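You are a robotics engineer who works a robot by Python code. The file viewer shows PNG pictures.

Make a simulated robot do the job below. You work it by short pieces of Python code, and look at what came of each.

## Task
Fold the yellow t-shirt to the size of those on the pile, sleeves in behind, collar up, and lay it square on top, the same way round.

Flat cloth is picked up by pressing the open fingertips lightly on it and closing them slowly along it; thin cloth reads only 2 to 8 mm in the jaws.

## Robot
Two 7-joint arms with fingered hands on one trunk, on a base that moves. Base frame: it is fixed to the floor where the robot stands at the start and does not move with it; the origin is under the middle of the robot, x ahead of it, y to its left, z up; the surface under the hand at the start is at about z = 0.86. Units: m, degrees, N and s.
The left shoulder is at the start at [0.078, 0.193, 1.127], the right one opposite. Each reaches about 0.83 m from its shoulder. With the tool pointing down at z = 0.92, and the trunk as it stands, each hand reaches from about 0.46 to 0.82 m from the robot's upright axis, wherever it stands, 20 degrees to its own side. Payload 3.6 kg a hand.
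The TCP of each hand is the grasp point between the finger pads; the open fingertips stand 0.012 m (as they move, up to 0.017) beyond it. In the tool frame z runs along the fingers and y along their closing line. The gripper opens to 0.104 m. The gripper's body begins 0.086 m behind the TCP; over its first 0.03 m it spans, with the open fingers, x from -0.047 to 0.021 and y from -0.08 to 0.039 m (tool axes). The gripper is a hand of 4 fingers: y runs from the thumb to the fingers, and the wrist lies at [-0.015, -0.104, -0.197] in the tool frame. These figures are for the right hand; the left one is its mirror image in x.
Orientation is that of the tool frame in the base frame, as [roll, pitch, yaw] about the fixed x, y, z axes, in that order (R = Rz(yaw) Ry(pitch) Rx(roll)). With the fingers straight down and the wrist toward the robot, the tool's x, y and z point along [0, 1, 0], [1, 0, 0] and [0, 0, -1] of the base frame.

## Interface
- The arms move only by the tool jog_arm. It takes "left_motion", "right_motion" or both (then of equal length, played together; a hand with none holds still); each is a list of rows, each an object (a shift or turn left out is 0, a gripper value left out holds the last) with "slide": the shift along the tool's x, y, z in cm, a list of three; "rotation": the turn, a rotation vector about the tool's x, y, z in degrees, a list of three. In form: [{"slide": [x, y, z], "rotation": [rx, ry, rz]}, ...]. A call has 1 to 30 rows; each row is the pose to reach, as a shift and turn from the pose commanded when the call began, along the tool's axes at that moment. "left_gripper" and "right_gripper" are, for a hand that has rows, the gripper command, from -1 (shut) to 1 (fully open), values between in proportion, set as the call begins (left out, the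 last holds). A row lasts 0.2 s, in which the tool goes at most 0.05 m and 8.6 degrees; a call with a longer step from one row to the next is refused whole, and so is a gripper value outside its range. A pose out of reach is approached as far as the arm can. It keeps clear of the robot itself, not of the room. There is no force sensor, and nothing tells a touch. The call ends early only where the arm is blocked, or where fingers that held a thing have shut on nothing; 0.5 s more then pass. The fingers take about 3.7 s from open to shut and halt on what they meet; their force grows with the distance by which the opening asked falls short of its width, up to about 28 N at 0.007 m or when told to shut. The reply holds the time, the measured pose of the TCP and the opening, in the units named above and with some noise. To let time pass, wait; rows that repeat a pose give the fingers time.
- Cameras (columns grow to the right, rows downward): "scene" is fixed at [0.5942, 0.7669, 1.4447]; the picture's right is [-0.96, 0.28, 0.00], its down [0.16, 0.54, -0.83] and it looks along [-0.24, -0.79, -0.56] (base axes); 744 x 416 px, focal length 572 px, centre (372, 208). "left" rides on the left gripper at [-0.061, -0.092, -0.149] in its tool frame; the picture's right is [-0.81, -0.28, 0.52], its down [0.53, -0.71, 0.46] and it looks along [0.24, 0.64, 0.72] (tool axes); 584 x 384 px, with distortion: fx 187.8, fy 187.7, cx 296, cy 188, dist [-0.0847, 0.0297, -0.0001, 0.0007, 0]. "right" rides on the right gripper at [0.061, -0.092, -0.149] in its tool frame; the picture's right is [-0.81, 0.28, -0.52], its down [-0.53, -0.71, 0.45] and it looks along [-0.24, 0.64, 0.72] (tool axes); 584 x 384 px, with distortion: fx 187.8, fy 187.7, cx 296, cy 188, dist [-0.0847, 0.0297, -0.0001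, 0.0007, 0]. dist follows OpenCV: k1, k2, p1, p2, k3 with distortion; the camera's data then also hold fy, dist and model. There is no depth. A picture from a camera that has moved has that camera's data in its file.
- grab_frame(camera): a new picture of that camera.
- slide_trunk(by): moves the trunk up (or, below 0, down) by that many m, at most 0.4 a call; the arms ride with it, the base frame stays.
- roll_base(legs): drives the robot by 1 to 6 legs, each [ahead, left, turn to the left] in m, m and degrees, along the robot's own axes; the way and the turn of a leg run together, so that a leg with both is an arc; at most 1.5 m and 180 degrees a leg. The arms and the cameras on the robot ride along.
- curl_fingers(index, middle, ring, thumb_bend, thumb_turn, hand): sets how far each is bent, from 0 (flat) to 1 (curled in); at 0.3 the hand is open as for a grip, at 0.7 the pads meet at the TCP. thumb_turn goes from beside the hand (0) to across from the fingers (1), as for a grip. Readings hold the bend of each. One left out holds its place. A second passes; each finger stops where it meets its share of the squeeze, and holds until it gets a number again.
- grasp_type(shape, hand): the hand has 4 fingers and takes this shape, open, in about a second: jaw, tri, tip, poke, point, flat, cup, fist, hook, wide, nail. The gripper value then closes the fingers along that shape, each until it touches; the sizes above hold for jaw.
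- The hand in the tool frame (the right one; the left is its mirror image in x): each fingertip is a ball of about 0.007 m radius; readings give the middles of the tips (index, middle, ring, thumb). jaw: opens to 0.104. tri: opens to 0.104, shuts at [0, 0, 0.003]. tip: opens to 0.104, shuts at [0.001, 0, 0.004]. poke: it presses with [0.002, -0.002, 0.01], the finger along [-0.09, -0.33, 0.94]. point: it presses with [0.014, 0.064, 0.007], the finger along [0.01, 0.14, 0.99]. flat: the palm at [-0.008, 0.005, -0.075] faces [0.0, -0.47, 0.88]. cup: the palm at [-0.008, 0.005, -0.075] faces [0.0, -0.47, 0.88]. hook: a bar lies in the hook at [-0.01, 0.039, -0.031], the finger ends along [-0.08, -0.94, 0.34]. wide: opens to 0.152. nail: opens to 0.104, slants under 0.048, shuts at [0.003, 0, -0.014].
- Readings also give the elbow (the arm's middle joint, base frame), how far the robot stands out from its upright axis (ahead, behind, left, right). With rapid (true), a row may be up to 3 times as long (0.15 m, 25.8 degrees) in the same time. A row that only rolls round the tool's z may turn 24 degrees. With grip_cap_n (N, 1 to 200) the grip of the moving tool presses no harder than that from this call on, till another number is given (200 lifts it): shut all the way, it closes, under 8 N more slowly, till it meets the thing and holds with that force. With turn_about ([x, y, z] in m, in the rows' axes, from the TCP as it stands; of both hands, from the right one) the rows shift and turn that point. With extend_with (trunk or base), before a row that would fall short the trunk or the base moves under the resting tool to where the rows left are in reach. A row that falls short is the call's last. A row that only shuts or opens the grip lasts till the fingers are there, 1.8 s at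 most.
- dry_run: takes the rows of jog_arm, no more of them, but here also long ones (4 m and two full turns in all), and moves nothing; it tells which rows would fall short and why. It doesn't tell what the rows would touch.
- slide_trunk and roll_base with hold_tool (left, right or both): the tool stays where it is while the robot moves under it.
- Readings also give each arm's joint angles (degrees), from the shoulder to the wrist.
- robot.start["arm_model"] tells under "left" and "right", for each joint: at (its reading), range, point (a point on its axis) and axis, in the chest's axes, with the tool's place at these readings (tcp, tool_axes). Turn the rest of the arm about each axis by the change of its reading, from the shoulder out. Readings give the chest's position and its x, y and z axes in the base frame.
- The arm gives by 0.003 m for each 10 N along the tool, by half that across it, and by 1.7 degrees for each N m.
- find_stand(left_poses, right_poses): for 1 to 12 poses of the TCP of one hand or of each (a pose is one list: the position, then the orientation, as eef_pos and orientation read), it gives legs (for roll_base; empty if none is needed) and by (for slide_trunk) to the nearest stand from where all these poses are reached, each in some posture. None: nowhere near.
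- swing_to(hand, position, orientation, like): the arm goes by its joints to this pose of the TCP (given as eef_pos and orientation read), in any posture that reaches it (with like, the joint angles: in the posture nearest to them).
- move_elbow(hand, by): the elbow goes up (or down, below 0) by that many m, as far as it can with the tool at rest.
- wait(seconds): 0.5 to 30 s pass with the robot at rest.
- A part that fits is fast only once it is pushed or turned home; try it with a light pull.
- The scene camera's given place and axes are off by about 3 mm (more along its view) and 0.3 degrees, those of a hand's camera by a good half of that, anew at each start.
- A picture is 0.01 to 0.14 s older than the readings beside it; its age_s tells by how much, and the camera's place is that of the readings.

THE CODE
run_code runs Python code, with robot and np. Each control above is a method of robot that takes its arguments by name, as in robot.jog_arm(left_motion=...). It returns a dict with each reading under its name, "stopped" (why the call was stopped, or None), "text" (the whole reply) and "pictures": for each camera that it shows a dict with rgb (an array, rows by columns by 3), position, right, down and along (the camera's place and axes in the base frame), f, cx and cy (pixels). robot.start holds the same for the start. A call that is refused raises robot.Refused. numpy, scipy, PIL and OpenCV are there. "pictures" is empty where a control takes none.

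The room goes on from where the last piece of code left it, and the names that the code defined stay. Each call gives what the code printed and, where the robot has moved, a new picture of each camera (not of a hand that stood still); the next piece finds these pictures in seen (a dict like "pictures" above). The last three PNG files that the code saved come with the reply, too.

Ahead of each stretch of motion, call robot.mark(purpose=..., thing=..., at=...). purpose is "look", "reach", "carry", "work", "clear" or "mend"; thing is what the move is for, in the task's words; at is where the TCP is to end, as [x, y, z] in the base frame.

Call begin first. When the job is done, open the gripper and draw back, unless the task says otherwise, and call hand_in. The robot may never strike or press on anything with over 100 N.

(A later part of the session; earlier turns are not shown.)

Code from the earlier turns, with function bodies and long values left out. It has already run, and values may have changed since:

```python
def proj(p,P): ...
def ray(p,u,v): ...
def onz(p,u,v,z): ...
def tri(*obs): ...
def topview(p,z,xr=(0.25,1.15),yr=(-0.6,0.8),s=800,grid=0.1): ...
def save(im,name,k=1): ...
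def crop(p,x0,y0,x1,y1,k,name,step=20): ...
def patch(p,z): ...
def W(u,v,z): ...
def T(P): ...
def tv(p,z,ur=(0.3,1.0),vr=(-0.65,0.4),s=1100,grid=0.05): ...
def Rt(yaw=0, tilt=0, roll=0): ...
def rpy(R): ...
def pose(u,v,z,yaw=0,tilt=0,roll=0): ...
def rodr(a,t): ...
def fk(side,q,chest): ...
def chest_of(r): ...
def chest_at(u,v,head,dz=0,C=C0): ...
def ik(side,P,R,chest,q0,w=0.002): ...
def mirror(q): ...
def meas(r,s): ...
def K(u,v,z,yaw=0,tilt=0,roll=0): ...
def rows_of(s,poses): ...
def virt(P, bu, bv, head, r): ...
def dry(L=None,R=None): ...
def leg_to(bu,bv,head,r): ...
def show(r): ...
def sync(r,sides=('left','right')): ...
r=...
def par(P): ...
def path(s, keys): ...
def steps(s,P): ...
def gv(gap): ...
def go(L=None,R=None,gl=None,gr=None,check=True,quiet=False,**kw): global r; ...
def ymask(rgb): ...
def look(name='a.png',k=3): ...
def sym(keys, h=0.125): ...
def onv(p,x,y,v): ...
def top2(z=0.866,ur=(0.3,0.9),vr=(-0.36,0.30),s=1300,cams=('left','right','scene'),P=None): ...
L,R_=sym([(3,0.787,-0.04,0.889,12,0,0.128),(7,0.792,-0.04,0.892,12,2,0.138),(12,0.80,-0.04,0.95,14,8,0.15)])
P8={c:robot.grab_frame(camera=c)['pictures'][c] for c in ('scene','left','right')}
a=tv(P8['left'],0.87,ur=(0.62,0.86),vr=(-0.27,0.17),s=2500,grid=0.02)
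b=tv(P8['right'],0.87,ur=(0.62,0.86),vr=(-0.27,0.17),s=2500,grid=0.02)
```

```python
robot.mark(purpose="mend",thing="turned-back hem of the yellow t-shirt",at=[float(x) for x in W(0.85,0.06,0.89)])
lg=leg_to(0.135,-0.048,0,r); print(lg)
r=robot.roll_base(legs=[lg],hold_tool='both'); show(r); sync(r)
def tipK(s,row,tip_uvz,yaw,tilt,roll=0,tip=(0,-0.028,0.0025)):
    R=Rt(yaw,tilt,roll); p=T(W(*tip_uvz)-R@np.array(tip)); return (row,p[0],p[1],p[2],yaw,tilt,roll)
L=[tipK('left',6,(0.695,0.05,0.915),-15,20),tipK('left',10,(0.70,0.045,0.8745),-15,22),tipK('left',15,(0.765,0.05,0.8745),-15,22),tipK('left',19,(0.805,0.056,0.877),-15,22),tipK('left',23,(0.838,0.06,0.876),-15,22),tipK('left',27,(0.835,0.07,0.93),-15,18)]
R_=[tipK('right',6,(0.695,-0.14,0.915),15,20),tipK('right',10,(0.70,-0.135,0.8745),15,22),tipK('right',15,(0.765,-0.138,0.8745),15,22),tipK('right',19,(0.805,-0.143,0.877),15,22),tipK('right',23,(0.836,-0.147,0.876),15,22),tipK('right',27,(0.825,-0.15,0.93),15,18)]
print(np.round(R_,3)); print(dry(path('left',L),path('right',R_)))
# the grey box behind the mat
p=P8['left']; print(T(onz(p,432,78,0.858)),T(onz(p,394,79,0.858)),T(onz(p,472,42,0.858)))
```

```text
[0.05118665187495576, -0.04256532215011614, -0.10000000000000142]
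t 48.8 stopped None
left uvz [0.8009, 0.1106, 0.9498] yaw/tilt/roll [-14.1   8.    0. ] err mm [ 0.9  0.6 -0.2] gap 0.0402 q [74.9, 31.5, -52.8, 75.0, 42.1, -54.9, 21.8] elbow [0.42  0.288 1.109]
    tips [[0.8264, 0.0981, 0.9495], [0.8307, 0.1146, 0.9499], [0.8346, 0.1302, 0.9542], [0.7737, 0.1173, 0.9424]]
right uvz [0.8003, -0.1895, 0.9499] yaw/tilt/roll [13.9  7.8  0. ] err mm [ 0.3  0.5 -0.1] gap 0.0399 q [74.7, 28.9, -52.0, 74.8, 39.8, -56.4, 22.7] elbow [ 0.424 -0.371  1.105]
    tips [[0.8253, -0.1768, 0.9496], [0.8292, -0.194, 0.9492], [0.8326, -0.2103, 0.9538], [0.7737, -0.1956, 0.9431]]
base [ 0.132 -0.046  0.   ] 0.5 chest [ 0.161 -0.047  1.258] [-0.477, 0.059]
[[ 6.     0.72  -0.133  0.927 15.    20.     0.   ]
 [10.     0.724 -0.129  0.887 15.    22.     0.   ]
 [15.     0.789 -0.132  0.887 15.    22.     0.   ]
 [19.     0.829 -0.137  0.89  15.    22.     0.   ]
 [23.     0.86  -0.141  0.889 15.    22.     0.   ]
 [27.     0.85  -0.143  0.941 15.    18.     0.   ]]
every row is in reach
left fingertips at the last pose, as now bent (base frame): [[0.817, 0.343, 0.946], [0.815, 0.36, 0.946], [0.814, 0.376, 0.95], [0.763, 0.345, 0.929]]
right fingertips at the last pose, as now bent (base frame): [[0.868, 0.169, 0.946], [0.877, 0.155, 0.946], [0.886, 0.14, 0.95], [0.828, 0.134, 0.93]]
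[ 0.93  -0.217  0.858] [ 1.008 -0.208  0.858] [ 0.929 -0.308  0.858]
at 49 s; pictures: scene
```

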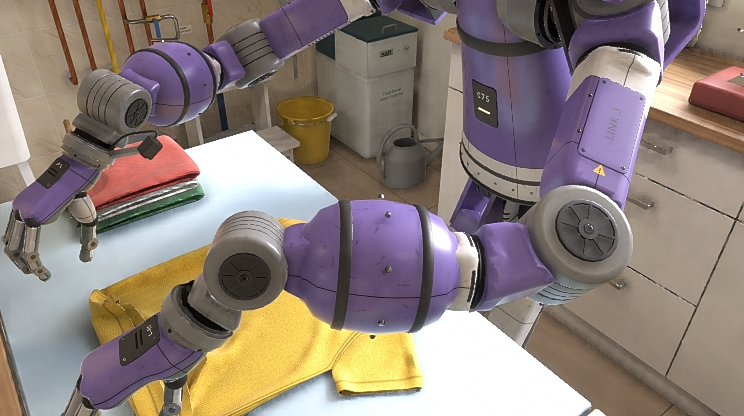

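```python
go(L,R_)
def hemview(P=None,z=0.868,ur=(0.64,0.9)):
    P=P or {c:robot.grab_frame(camera=c)['pictures'][c] for c in ('scene','left','right')}
    save(np.vstack([tv(P[c],z,ur=ur,vr=(-0.27,0.17),s=2200,grid=0.02) for c in ('left','right')]),'a.png'); return P
P9=hemview()
```

```text
t 54.6 stopped None
left uvz [0.8599, 0.0623, 0.9417] yaw/tilt/roll [-15.   18.   -0.2] err mm [-0.  -1.   0.7] gap 0.0402 q [80.0, 22.5, -61.4, 58.8, 38.4, -36.6, 25.4] elbow [0.447 0.241 1.118]
    tips [[0.8849, 0.0495, 0.9462], [0.8894, 0.0659, 0.9466], [0.8929, 0.0816, 0.9508], [0.8346, 0.069, 0.9296]]
right uvz [0.8501, -0.1432, 0.942] yaw/tilt/roll [14.9 18.3  0. ] err mm [0.1 0.1 1. ] gap 0.0402 q [77.8, 21.8, -59.1, 62.8, 33.1, -39.3, 28.4] elbow [ 0.442 -0.333  1.107]
    tips [[0.8744, -0.1301, 0.9467], [0.8787, -0.1472, 0.9462], [0.8816, -0.1637, 0.9506], [0.8252, -0.1493, 0.9304]]
base [ 0.132 -0.046  0.   ] 0.5 chest [ 0.161 -0.047  1.258] [-0.477, 0.059]
at 55 s; pictures: scene, right, left, a.png
```

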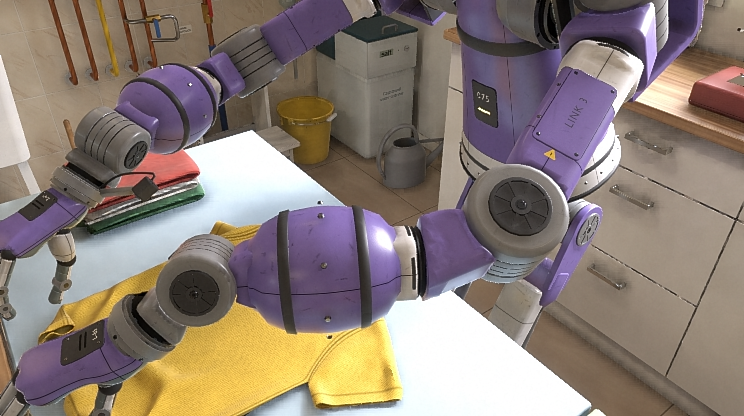

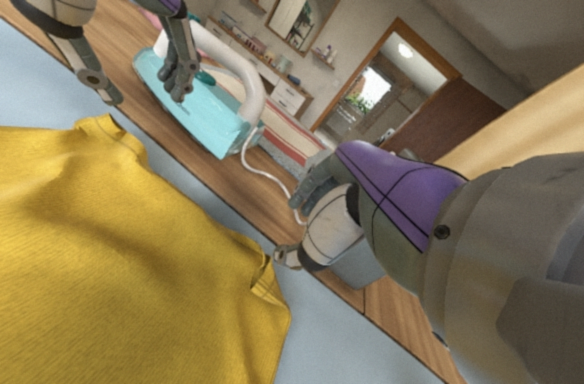

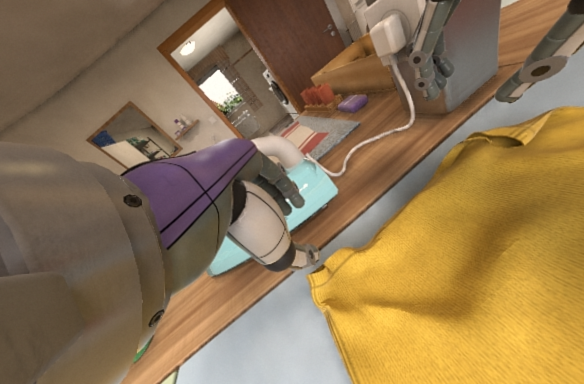

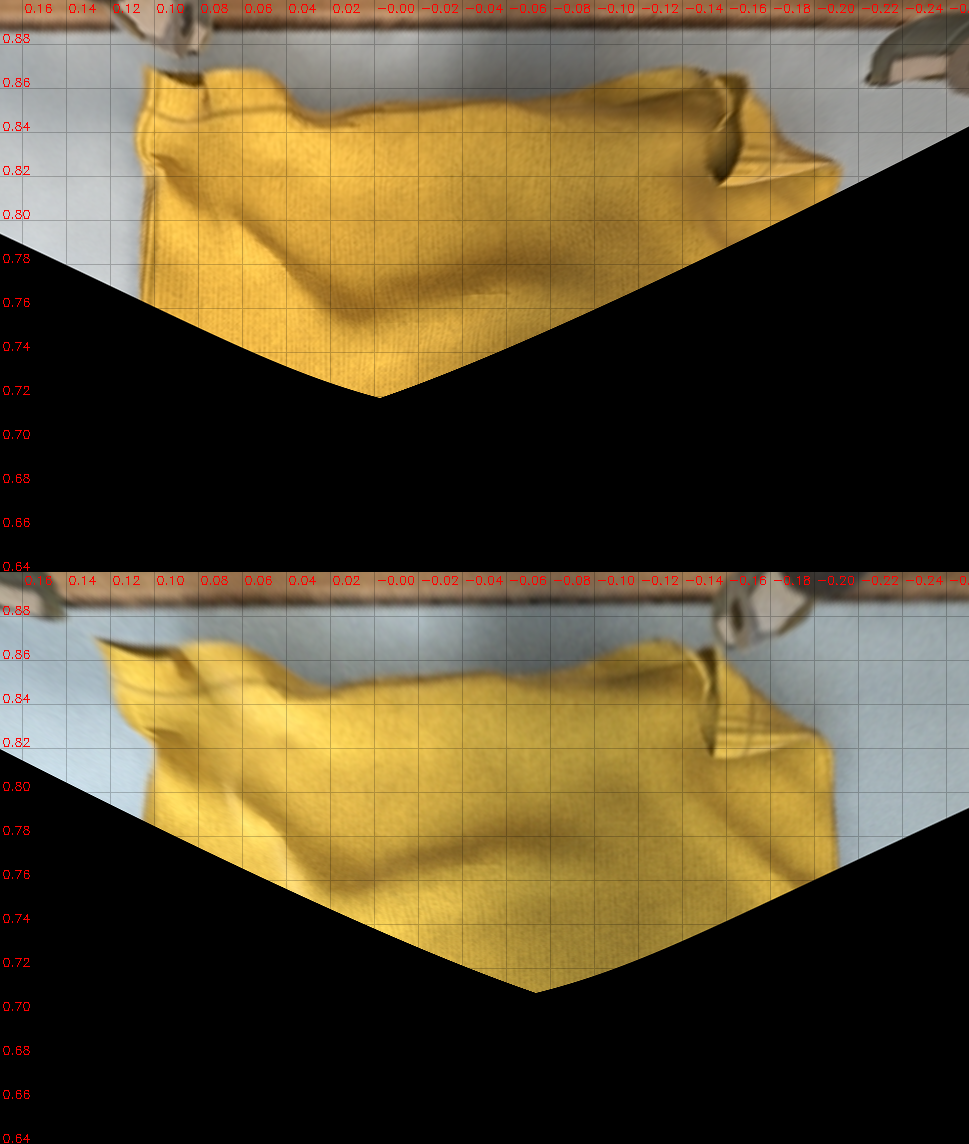

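```python
robot.mark(purpose="reach",thing="right sleeve and right side of the yellow t-shirt",at=[float(x) for x in W(0.57,-0.22,0.875)])
L=[(6,0.74,0.06,1.00,-30,10),(15,0.55,-0.07,1.03,-65,0)]
R_=[(6,0.82,-0.17,0.985,25,10),(15,0.79,-0.21,0.99,50,0)]
print(steps('left',path('left',L)))
go(L,R_)
P10=top2()
```

```text
(np.float64(0.035), 5.4)
t 57.9 stopped None
left uvz [0.5493, -0.0701, 1.0304] yaw/tilt/roll [-64.7   0.1   0. ] err mm [-0.7 -0.1  0.4] gap 0.0402 q [85.7, 34.2, -67.6, 118.5, 67.7, -70.4, 14.2] elbow [0.435 0.298 1.153]
    tips [[0.5557, -0.0975, 1.0262], [0.5712, -0.0904, 1.0266], [0.586, -0.084, 1.0309], [0.537, -0.0442, 1.0269]]
right uvz [0.7895, -0.2101, 0.9906] yaw/tilt/roll [50.  -0.  -0.1] err mm [-0.5 -0.1  0.6] gap 0.0402 q [88.7, 28.2, -56.5, 54.1, 81.6, -65.7, -34.6] elbow [ 0.453 -0.366  1.166]
    tips [[0.8019, -0.1853, 0.9866], [0.8152, -0.197, 0.9862], [0.8279, -0.2076, 0.9909], [0.7711, -0.2312, 0.9876]]
base [ 0.132 -0.046  0.   ] 0.5 chest [ 0.161 -0.047  1.258] [-0.477, 0.059]
at 58 s; pictures: scene, right, left, t_left.png, t_right.png, t_scene.png
```

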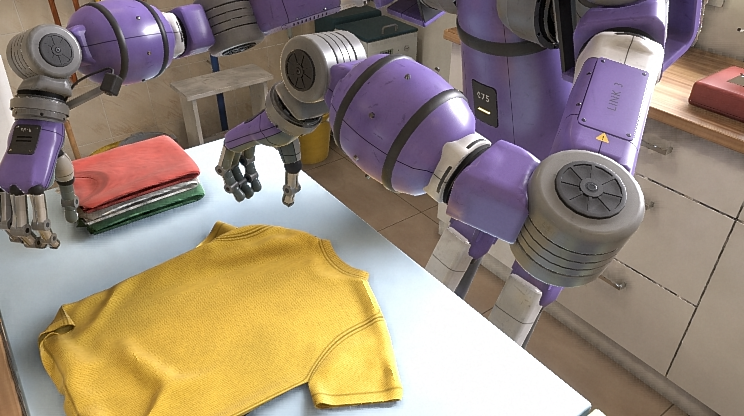

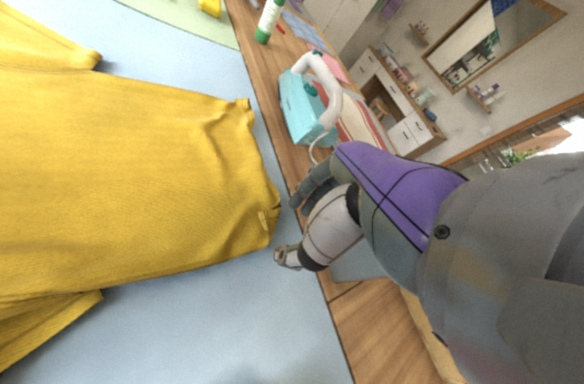

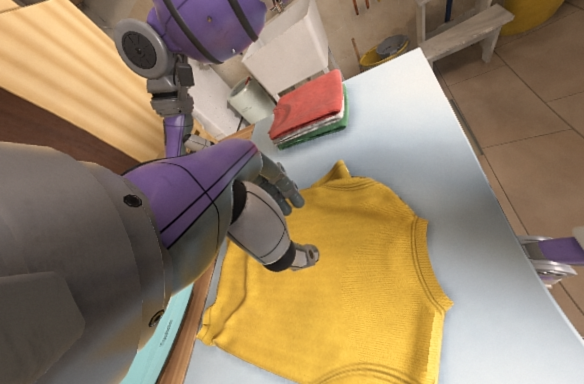

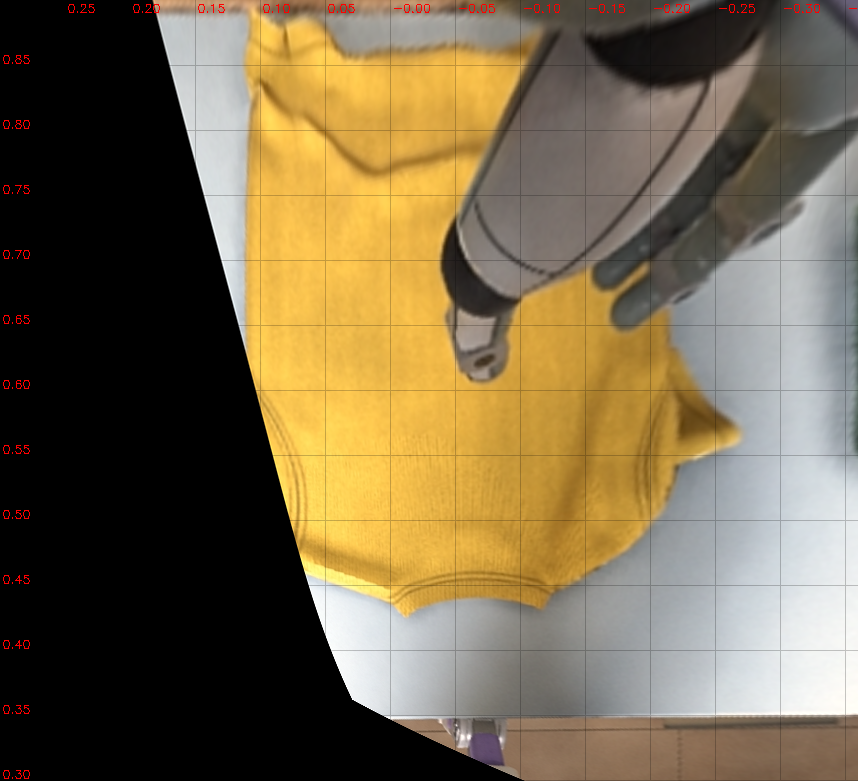

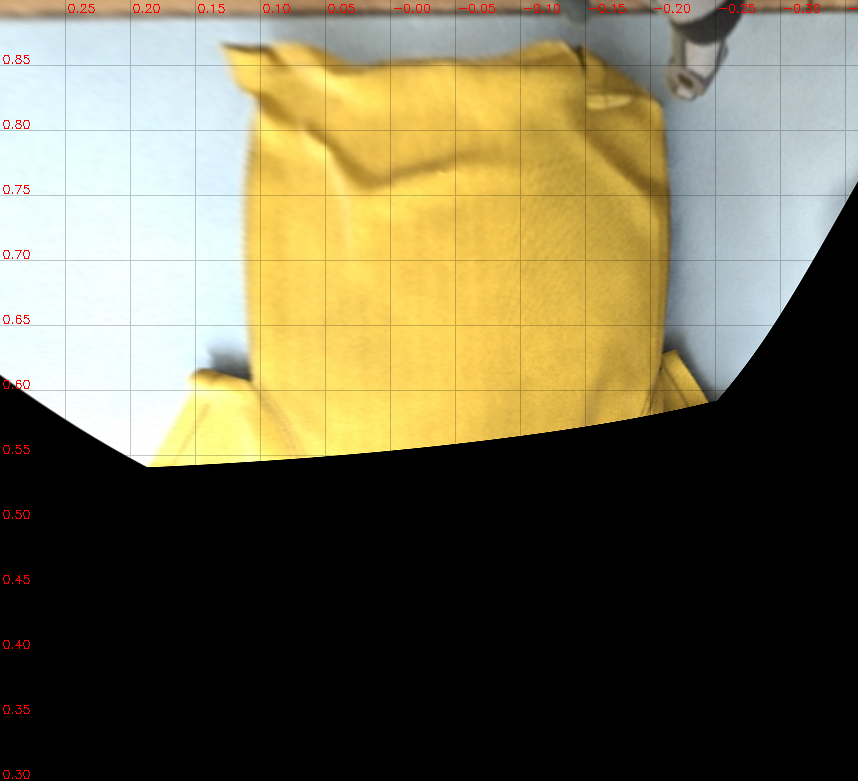

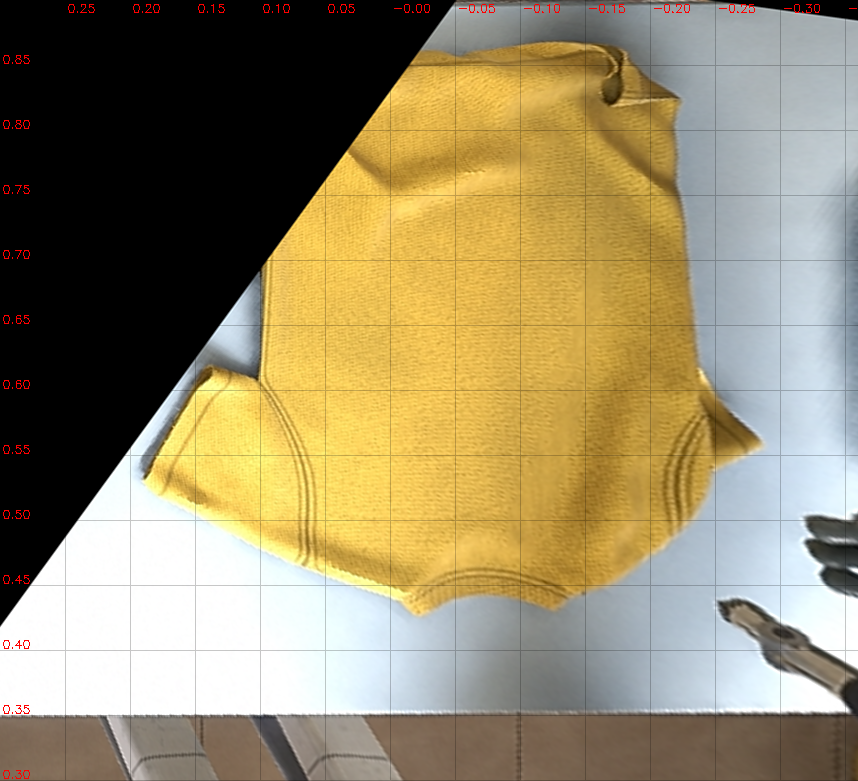

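```python
def dryk(L=None,R=None):
    return dry([K(*k) for k in L] if L else None,[K(*k) for k in R] if R else None).split('left fingertips')[0].split('right fingertips')[0]
for yr in (10,25,45):
    L=[(0.565,-0.245,0.92,-55,0),(0.568,-0.25,0.872,-55,0),(0.548,-0.295,0.895,-58,0),(0.545,-0.24,0.965,-62,5),(0.545,-0.15,0.995,-68,12),(0.545,-0.07,0.96,-72,20),(0.545,-0.03,0.89,-75,25)]
    R_=[(0.80,-0.2,0.92,yr,0),(0.80,-0.2,0.872,yr,0),(0.80,-0.2,0.872,yr,0),(0.80,-0.185,0.915,yr,0),(0.80,-0.143,0.935,yr,0,-10),(0.80,-0.10,0.915,yr,0,-18),(0.80,-0.082,0.885,yr,0,-22)]
    print(yr,dryk(L,R_))
crop(P10['left'],260,120,460,260,5,'a.png',10); crop(P10['right'],0,220,200,384,5,'b.png',10); crop(P10['scene'],160,190,340,290,6,'c.png',10)
```

```text
10 every row is in reach

25 every row is in reach

45 every row is in reach
at 58 s; pictures: scene, a.png, b.png, c.png
```

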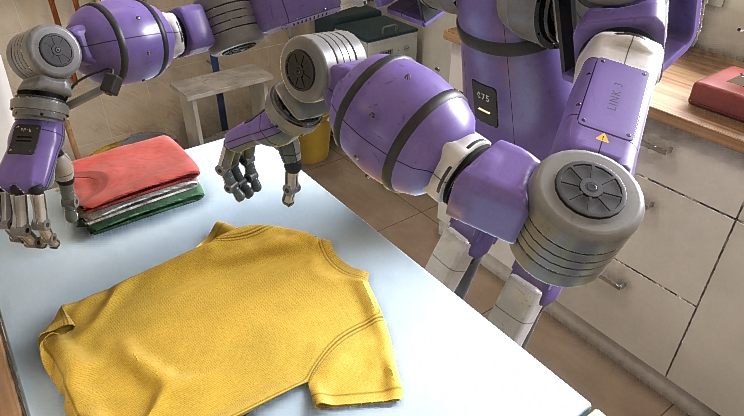

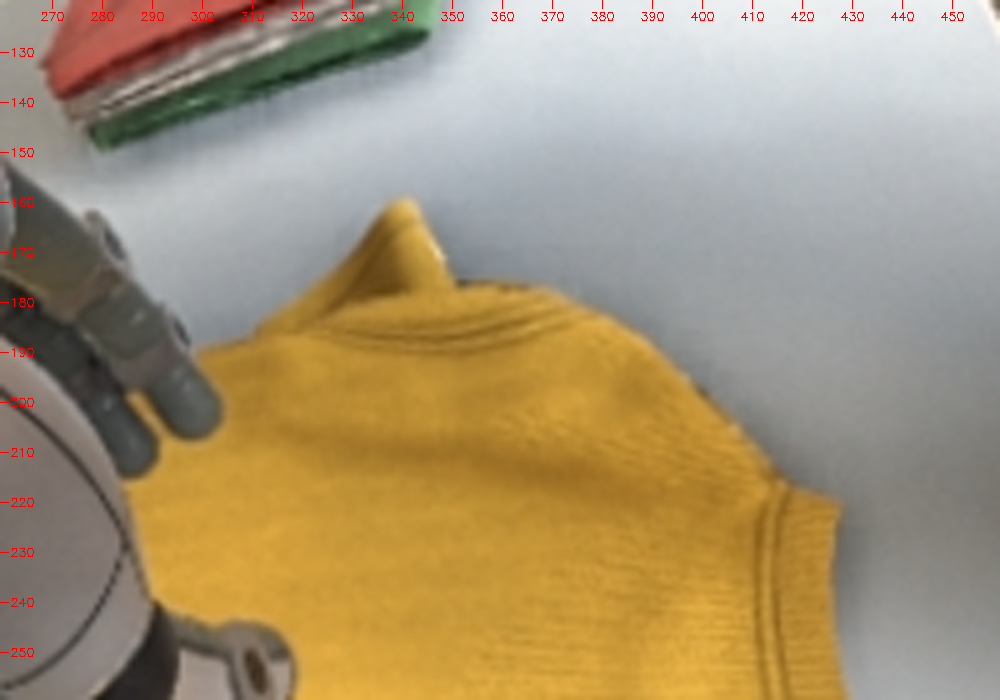

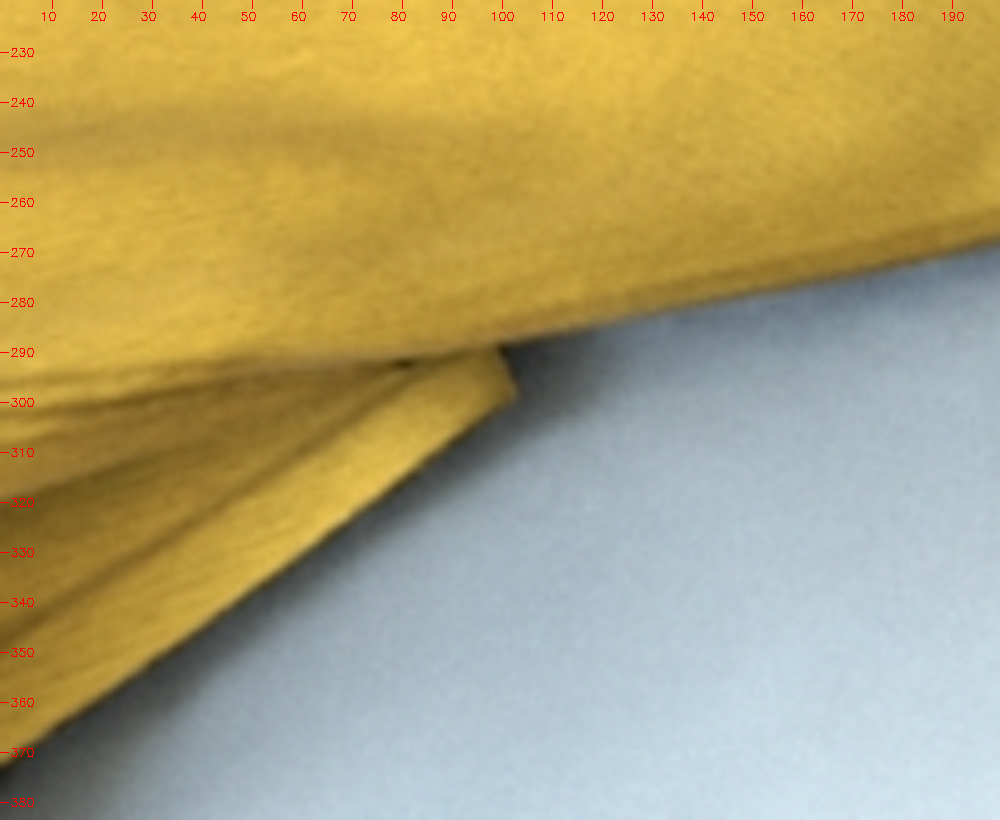

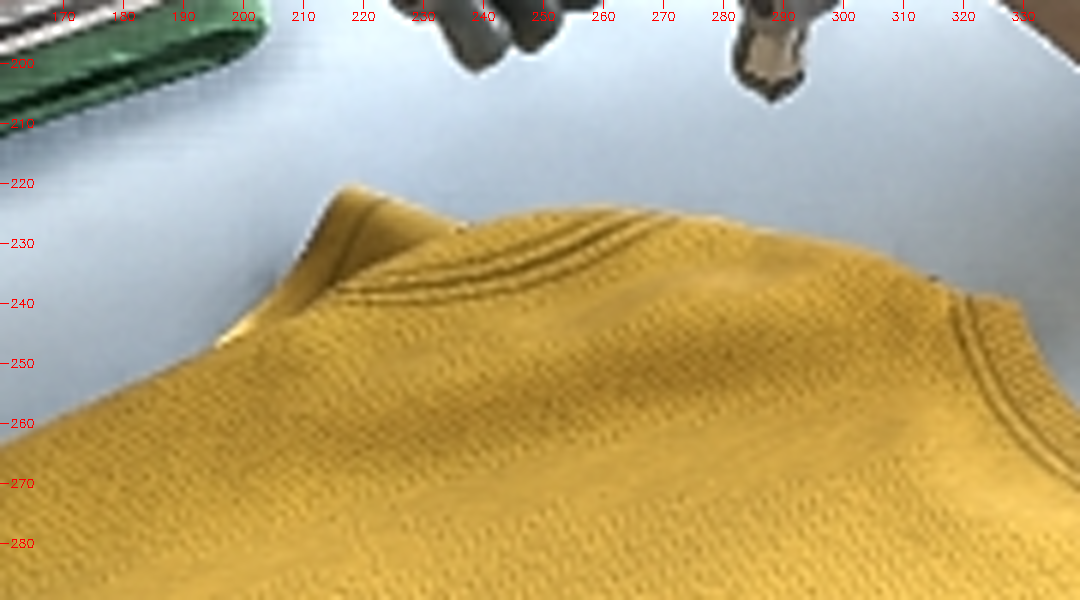

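```python
X,e=tri((P10['left'],341,160),(P10['scene'],218,220.5)); print('cuff tip',T(X),e)
X,e=tri((P10['left'],427.5,222),(P10['scene'],329,240)); print('collar tip',T(X),e)
X,e=tri((P10['left'],374,182),(P10['scene'],268,225)); print('shoulder seam',T(X),e)
X,e=tri((P10['left'],311,185),(P10['right'],103,298)); print('cuff low corner',T(X),e)
L=[(7,0.555,-0.19,0.975,-58,0),(12,0.563,-0.238,0.925,-55,0)]
R_=[(12,0.795,-0.202,0.915,20,0)]
go(L,R_,0.024,0.026)
P11={c:robot.grab_frame(camera=c)['pictures'][c] for c in ('scene','left','right')}
save(np.hstack([tv(P11[c],0.872,ur=(0.48,0.88),vr=(-0.33,-0.13),s=2400,grid=0.02) for c in ('left','right','scene')]),'a.png')
```

```text
cuff tip [ 0.561 -0.263  0.877] [0.004611253282431504, 0.004611253282431379]
collar tip [ 0.435 -0.113  0.875] [0.002854905053605921, 0.0028549050536059687]
shoulder seam [ 0.502 -0.192  0.885] [0.005521585585312545, 0.005521585585312439]
cuff low corner [ 0.632 -0.219  0.867] [0.00019185519627519182, 0.00019185519627513698]
t 60.9 stopped None
left uvz [0.5631, -0.2388, 0.9253] yaw/tilt/roll [-55.2  -0.2  -0.2] err mm [ 0.1 -0.8  0.3] gap 0.0225 q [79.2, 3.8, -79.5, 91.0, 42.3, -65.0, 30.1] elbow [0.454 0.137 1.099]
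    tips [[0.569, -0.258, 0.9218], [0.5833, -0.2479, 0.922], [0.5965, -0.2394, 0.9249], [0.5525, -0.2232, 0.9225]]
right uvz [0.7947, -0.2025, 0.9148] yaw/tilt/roll [20.2 -0.1  0.1] err mm [-0.3 -0.5 -0.2] gap 0.0255 q [81.5, 29.0, -63.7, 63.4, 57.0, -52.8, 10.8] elbow [ 0.438 -0.369  1.13 ]
    tips [[0.8124, -0.1899, 0.9112], [0.8163, -0.2057, 0.9104], [0.8244, -0.2227, 0.9147], [0.7751, -0.2099, 0.9122]]
base [ 0.132 -0.046  0.   ] 0.5 chest [ 0.161 -0.047  1.258] [-0.477, 0.059]
at 61 s; pictures: scene, right, left, a.png
```

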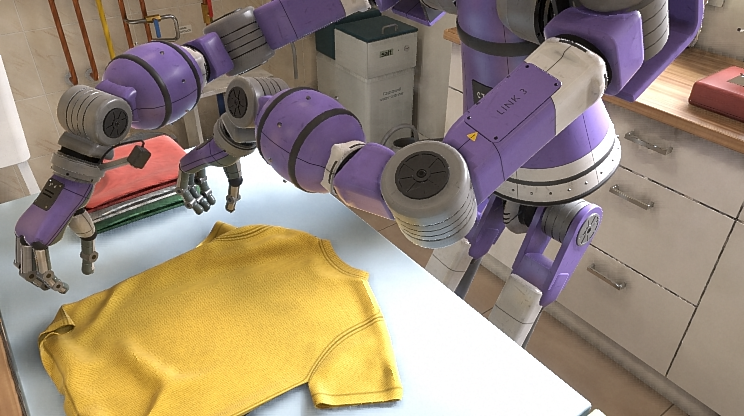

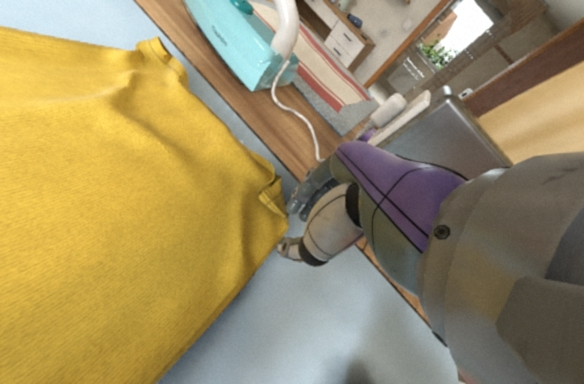

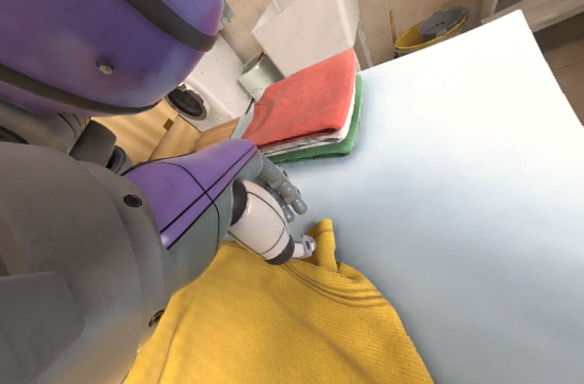

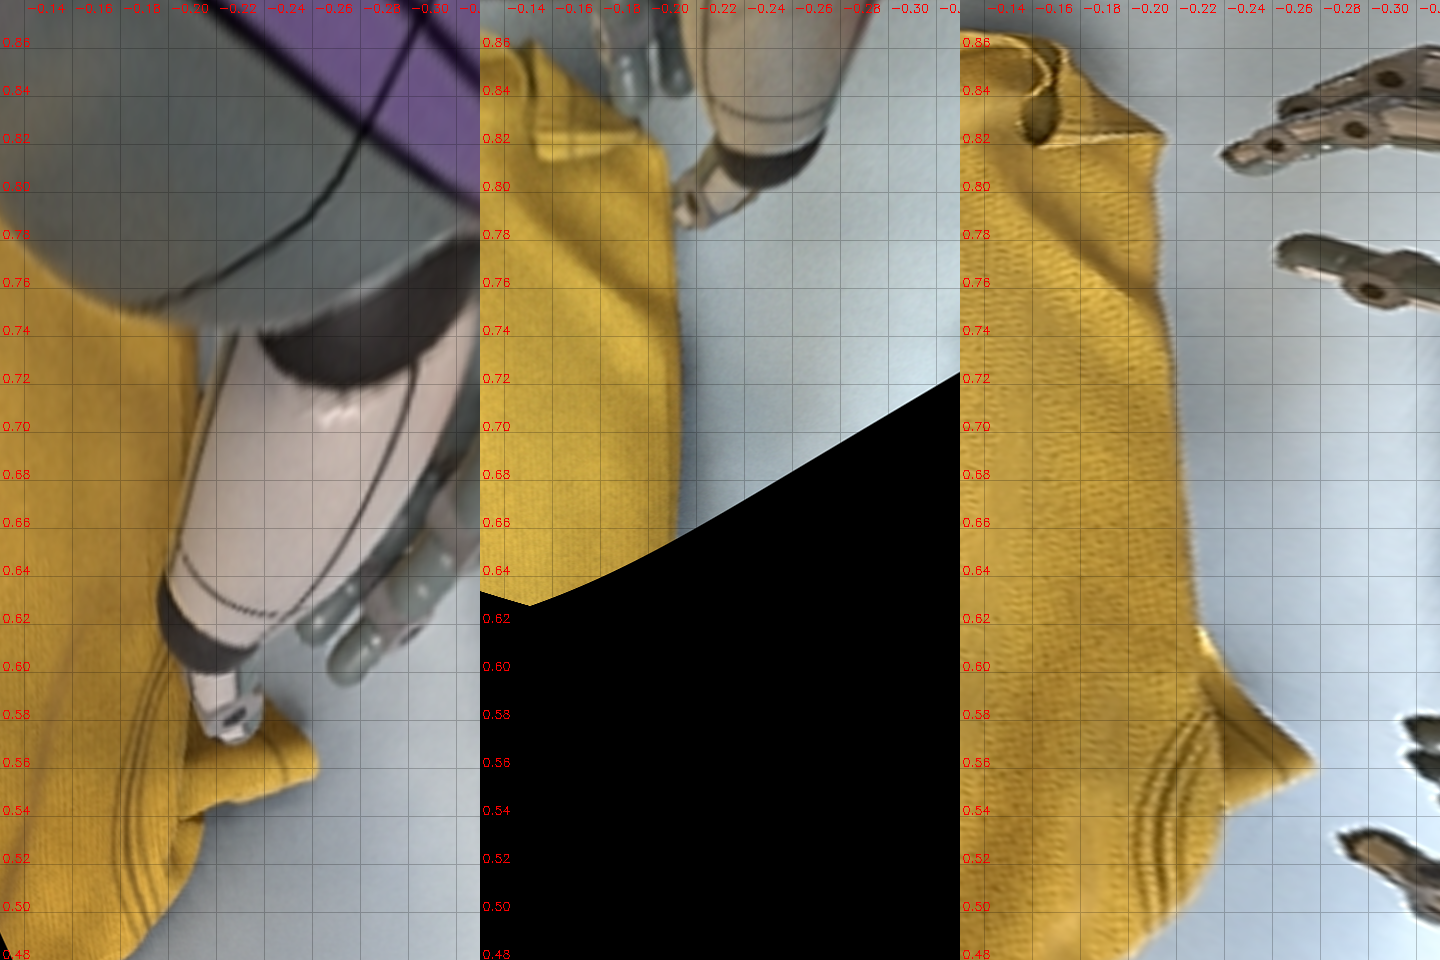

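```python
go([(4,0.561,-0.238,0.892,-42,-1),(8,0.561,-0.237,0.871,-40,-2)],[(4,0.791,-0.196,0.888,20,-1),(8,0.79,-0.194,0.871,20,-2)])
look('b.png')
go([(5,0.563,-0.241,0.871,-40,-2),(7,0.563,-0.241,0.871,-40,-2)],[(5,0.783,-0.195,0.871,20,-2),(7,0.783,-0.195,0.871,20,-2)],0,0)
look()
```

```text
t 63.2 stopped None
left uvz [0.561, -0.238, 0.8738] yaw/tilt/roll [-40.   -1.9  -0.1] err mm [ 0.  -1.   2.8] gap 0.0231 q [72.5, 0.5, -81.2, 86.8, 28.4, -68.9, 45.6] elbow [0.433 0.119 1.068]
    tips [[0.5717, -0.255, 0.8697], [0.5828, -0.2414, 0.87], [0.5934, -0.2299, 0.8729], [0.5467, -0.2257, 0.8715]]
right uvz [0.7905, -0.1941, 0.8737] yaw/tilt/roll [19.8 -1.8 -0.1] err mm [ 0.5 -0.1  2.7] gap 0.0252 q [79.1, 25.4, -64.5, 57.8, 55.3, -49.9, 10.1] elbow [ 0.439 -0.351  1.115]
    tips [[0.8083, -0.1817, 0.8694], [0.812, -0.1976, 0.8688], [0.8201, -0.2145, 0.8731], [0.7709, -0.2014, 0.8718]]
base [ 0.132 -0.046  0.   ] 0.5 chest [ 0.16  -0.047  1.258] [-0.477, 0.059]
t 66.3 stopped None
left uvz [0.5625, -0.2416, 0.8741] yaw/tilt/roll [-40.   -2.   -0.1] err mm [-0.5 -0.6  3.1] gap 0.0 q [72.7, -0.3, -81.2, 85.7, 28.5, -68.8, 45.3] elbow [0.433 0.115 1.069]
    tips [[0.5589, -0.2464, 0.8704], [0.5705, -0.2412, 0.8696], [0.5794, -0.2208, 0.8745], [0.5579, -0.2356, 0.8706]]
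right uvz [0.7836, -0.1948, 0.8746] yaw/tilt/roll [19.8 -1.9 -0.2] err mm [0.6 0.2 3.6] gap 0.0 q [78.4, 26.9, -64.5, 60.9, 54.4, -50.7, 11.8] elbow [ 0.435 -0.358  1.113]
    tips [[0.7882, -0.186, 0.8694], [0.7888, -0.2046, 0.8697], [0.7928, -0.2206, 0.875], [0.7824, -0.1952, 0.8719]]
base [ 0.132 -0.046  0.   ] 0.5 chest [ 0.161 -0.047  1.258] [-0.477, 0.059]
at 67 s; pictures: scene, right, left, b.png, a.png
```

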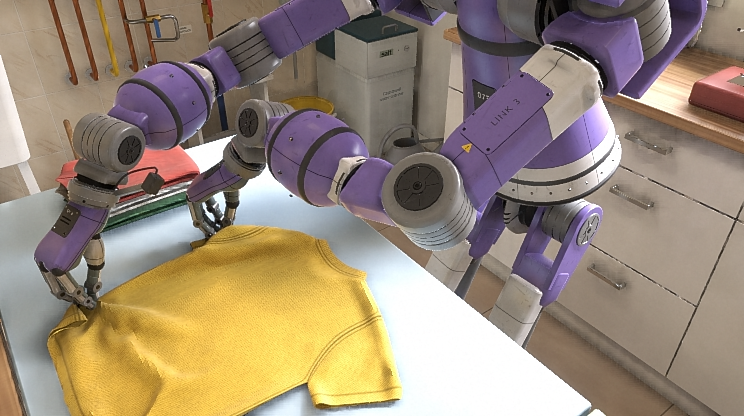

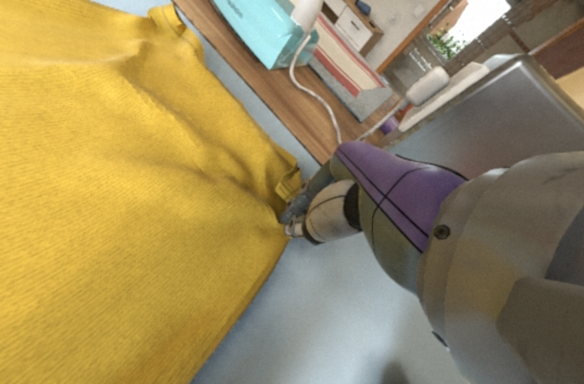

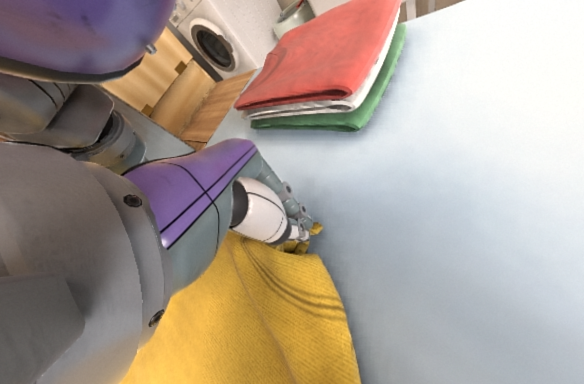

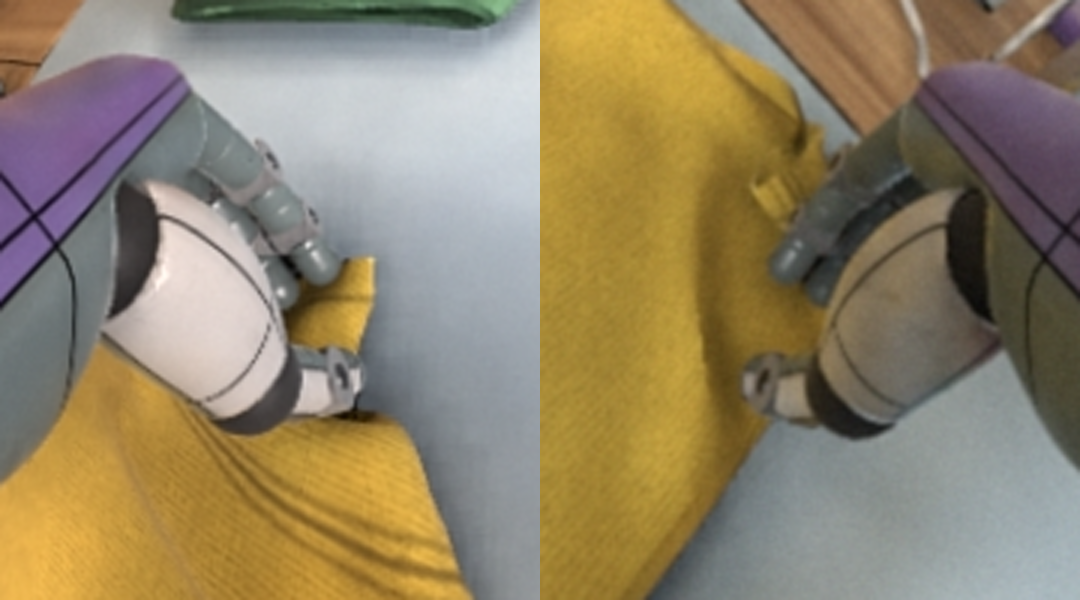

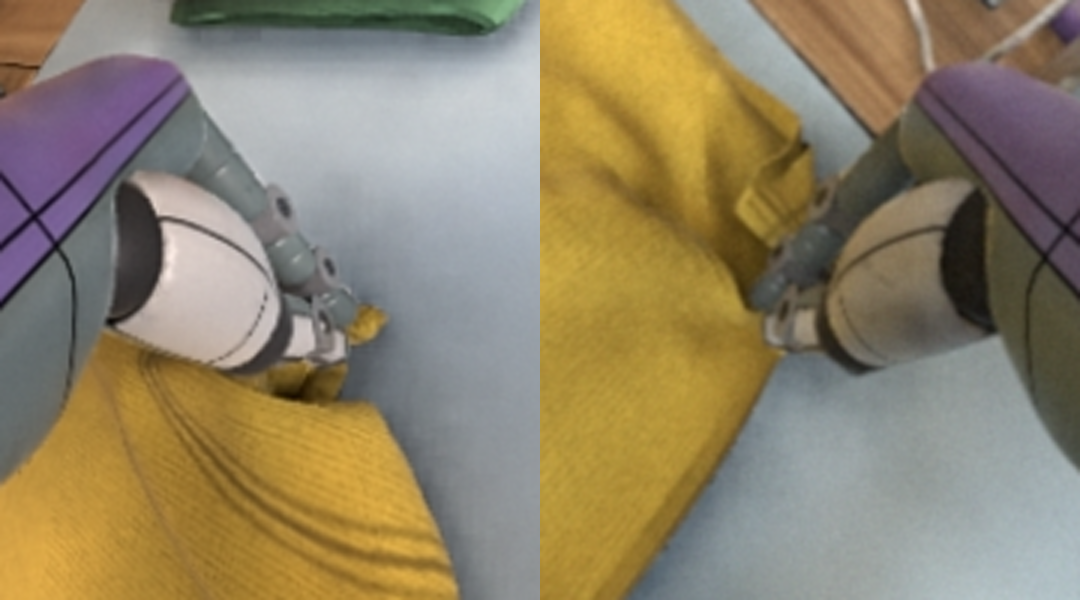

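```python
robot.mark(purpose="work",thing="fold the right side and sleeve of the yellow t-shirt in",at=[float(x) for x in W(0.54,-0.02,0.89)])
go([(3,0.558,-0.252,0.884,-43,-2),(9,0.538,-0.296,0.897,-52,-2)],None)
P12={c:robot.grab_frame(camera=c)['pictures'][c] for c in ('scene','left','right')}
save(np.hstack([tv(P12[c],0.868,ur=(0.38,0.9),vr=(-0.35,0.2),s=1200) for c in ('left','scene')]),'a.png')
```

```text
t 69.6 stopped None
left uvz [0.538, -0.2962, 0.8977] yaw/tilt/roll [-51.9  -1.9   0.2] err mm [-0.  -0.2  0.7] gap 0.0 q [78.8, -7.5, -85.3, 80.5, 37.6, -64.5, 38.4] elbow [0.445 0.076 1.098]
    tips [[0.5313, -0.295, 0.8961], [0.5486, -0.2995, 0.8907], [0.5588, -0.2793, 0.8982], [0.5383, -0.2892, 0.8946]]
right uvz [0.7835, -0.1951, 0.8746] yaw/tilt/roll [19.8 -2.  -0.1] err mm [ 0.5 -0.1  3.6] gap 0.0 q [78.4, 26.9, -64.5, 61.0, 54.4, -50.8, 11.8] elbow [ 0.435 -0.358  1.113]
    tips [[0.788, -0.1864, 0.8694], [0.7887, -0.205, 0.8697], [0.7927, -0.2209, 0.875], [0.7823, -0.1956, 0.8719]]
base [ 0.132 -0.046  0.   ] 0.5 chest [ 0.161 -0.047  1.258] [-0.477, 0.059]
at 70 s; pictures: scene, left, a.png
```

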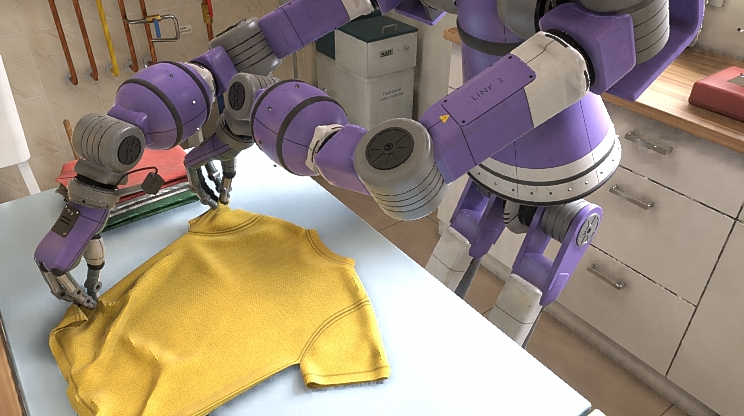

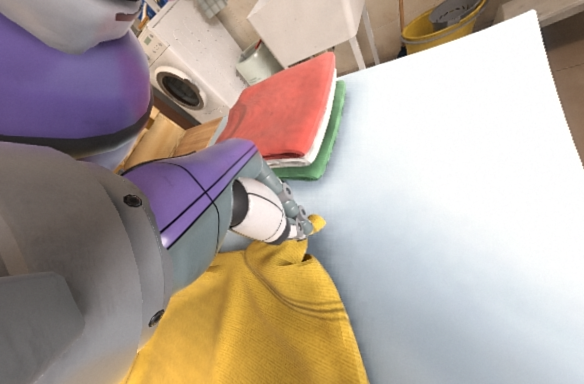

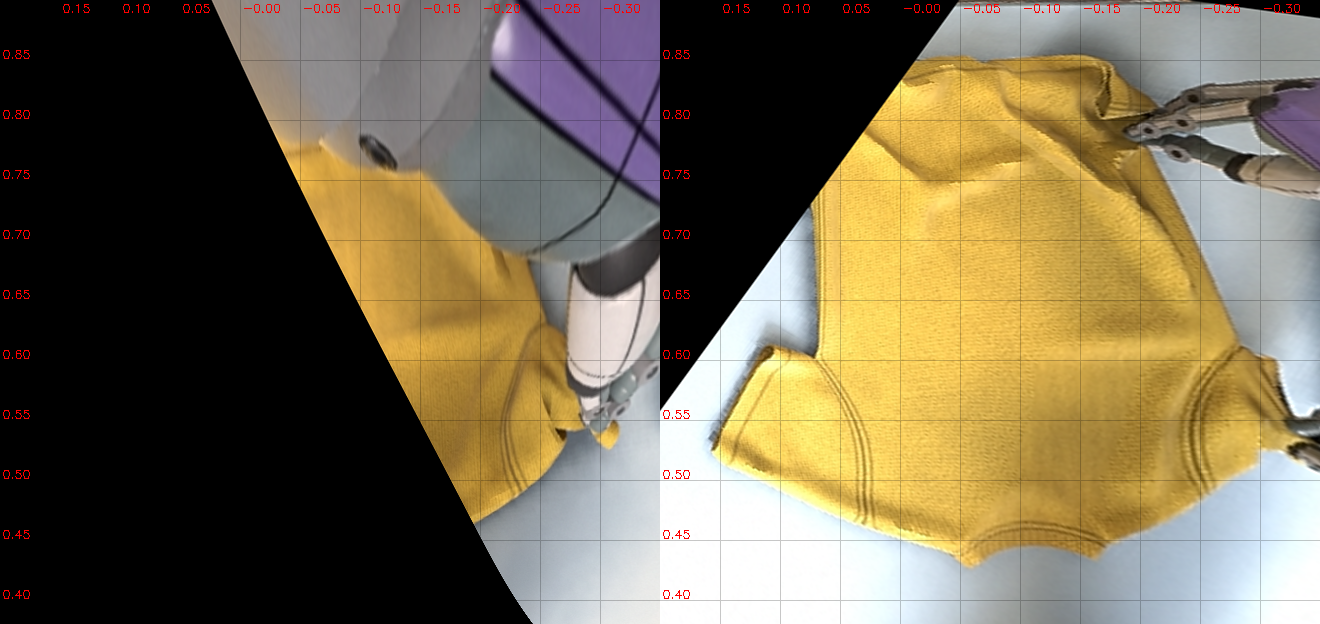

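```python
go([(8,0.538,-0.285,0.94,-55,0)],[(3,0.784,-0.205,0.885,20,-2),(8,0.79,-0.238,0.90,20,0)])
P13=top2(z=0.868,ur=(0.38,0.9),vr=(-0.35,0.2))
```

```text
t 71.6 stopped None
left uvz [0.5384, -0.285, 0.9408] yaw/tilt/roll [-54.8  -0.1  -0.1] err mm [0.4 0.  0.8] gap 0.0 q [85.2, -3.5, -85.5, 88.3, 43.1, -65.0, 39.3] elbow [0.464 0.097 1.126]
    tips [[0.5318, -0.2835, 0.939], [0.5489, -0.289, 0.9341], [0.56, -0.2692, 0.9412], [0.539, -0.2781, 0.9375]]
right uvz [0.7895, -0.2382, 0.9004] yaw/tilt/roll [19.8 -0.   0.2] err mm [-0.5 -0.2  0.4] gap 0.0 q [80.0, 33.0, -64.0, 63.5, 60.1, -49.9, 7.4] elbow [ 0.426 -0.387  1.127]
    tips [[0.7933, -0.2299, 0.8957], [0.7961, -0.2465, 0.8962], [0.7987, -0.264, 0.9006], [0.7899, -0.2391, 0.8987]]
base [ 0.132 -0.046  0.   ] 0.5 chest [ 0.161 -0.047  1.258] [-0.477, 0.059]
at 72 s; pictures: scene, right, left, t_left.png, t_right.png, t_scene.png
```

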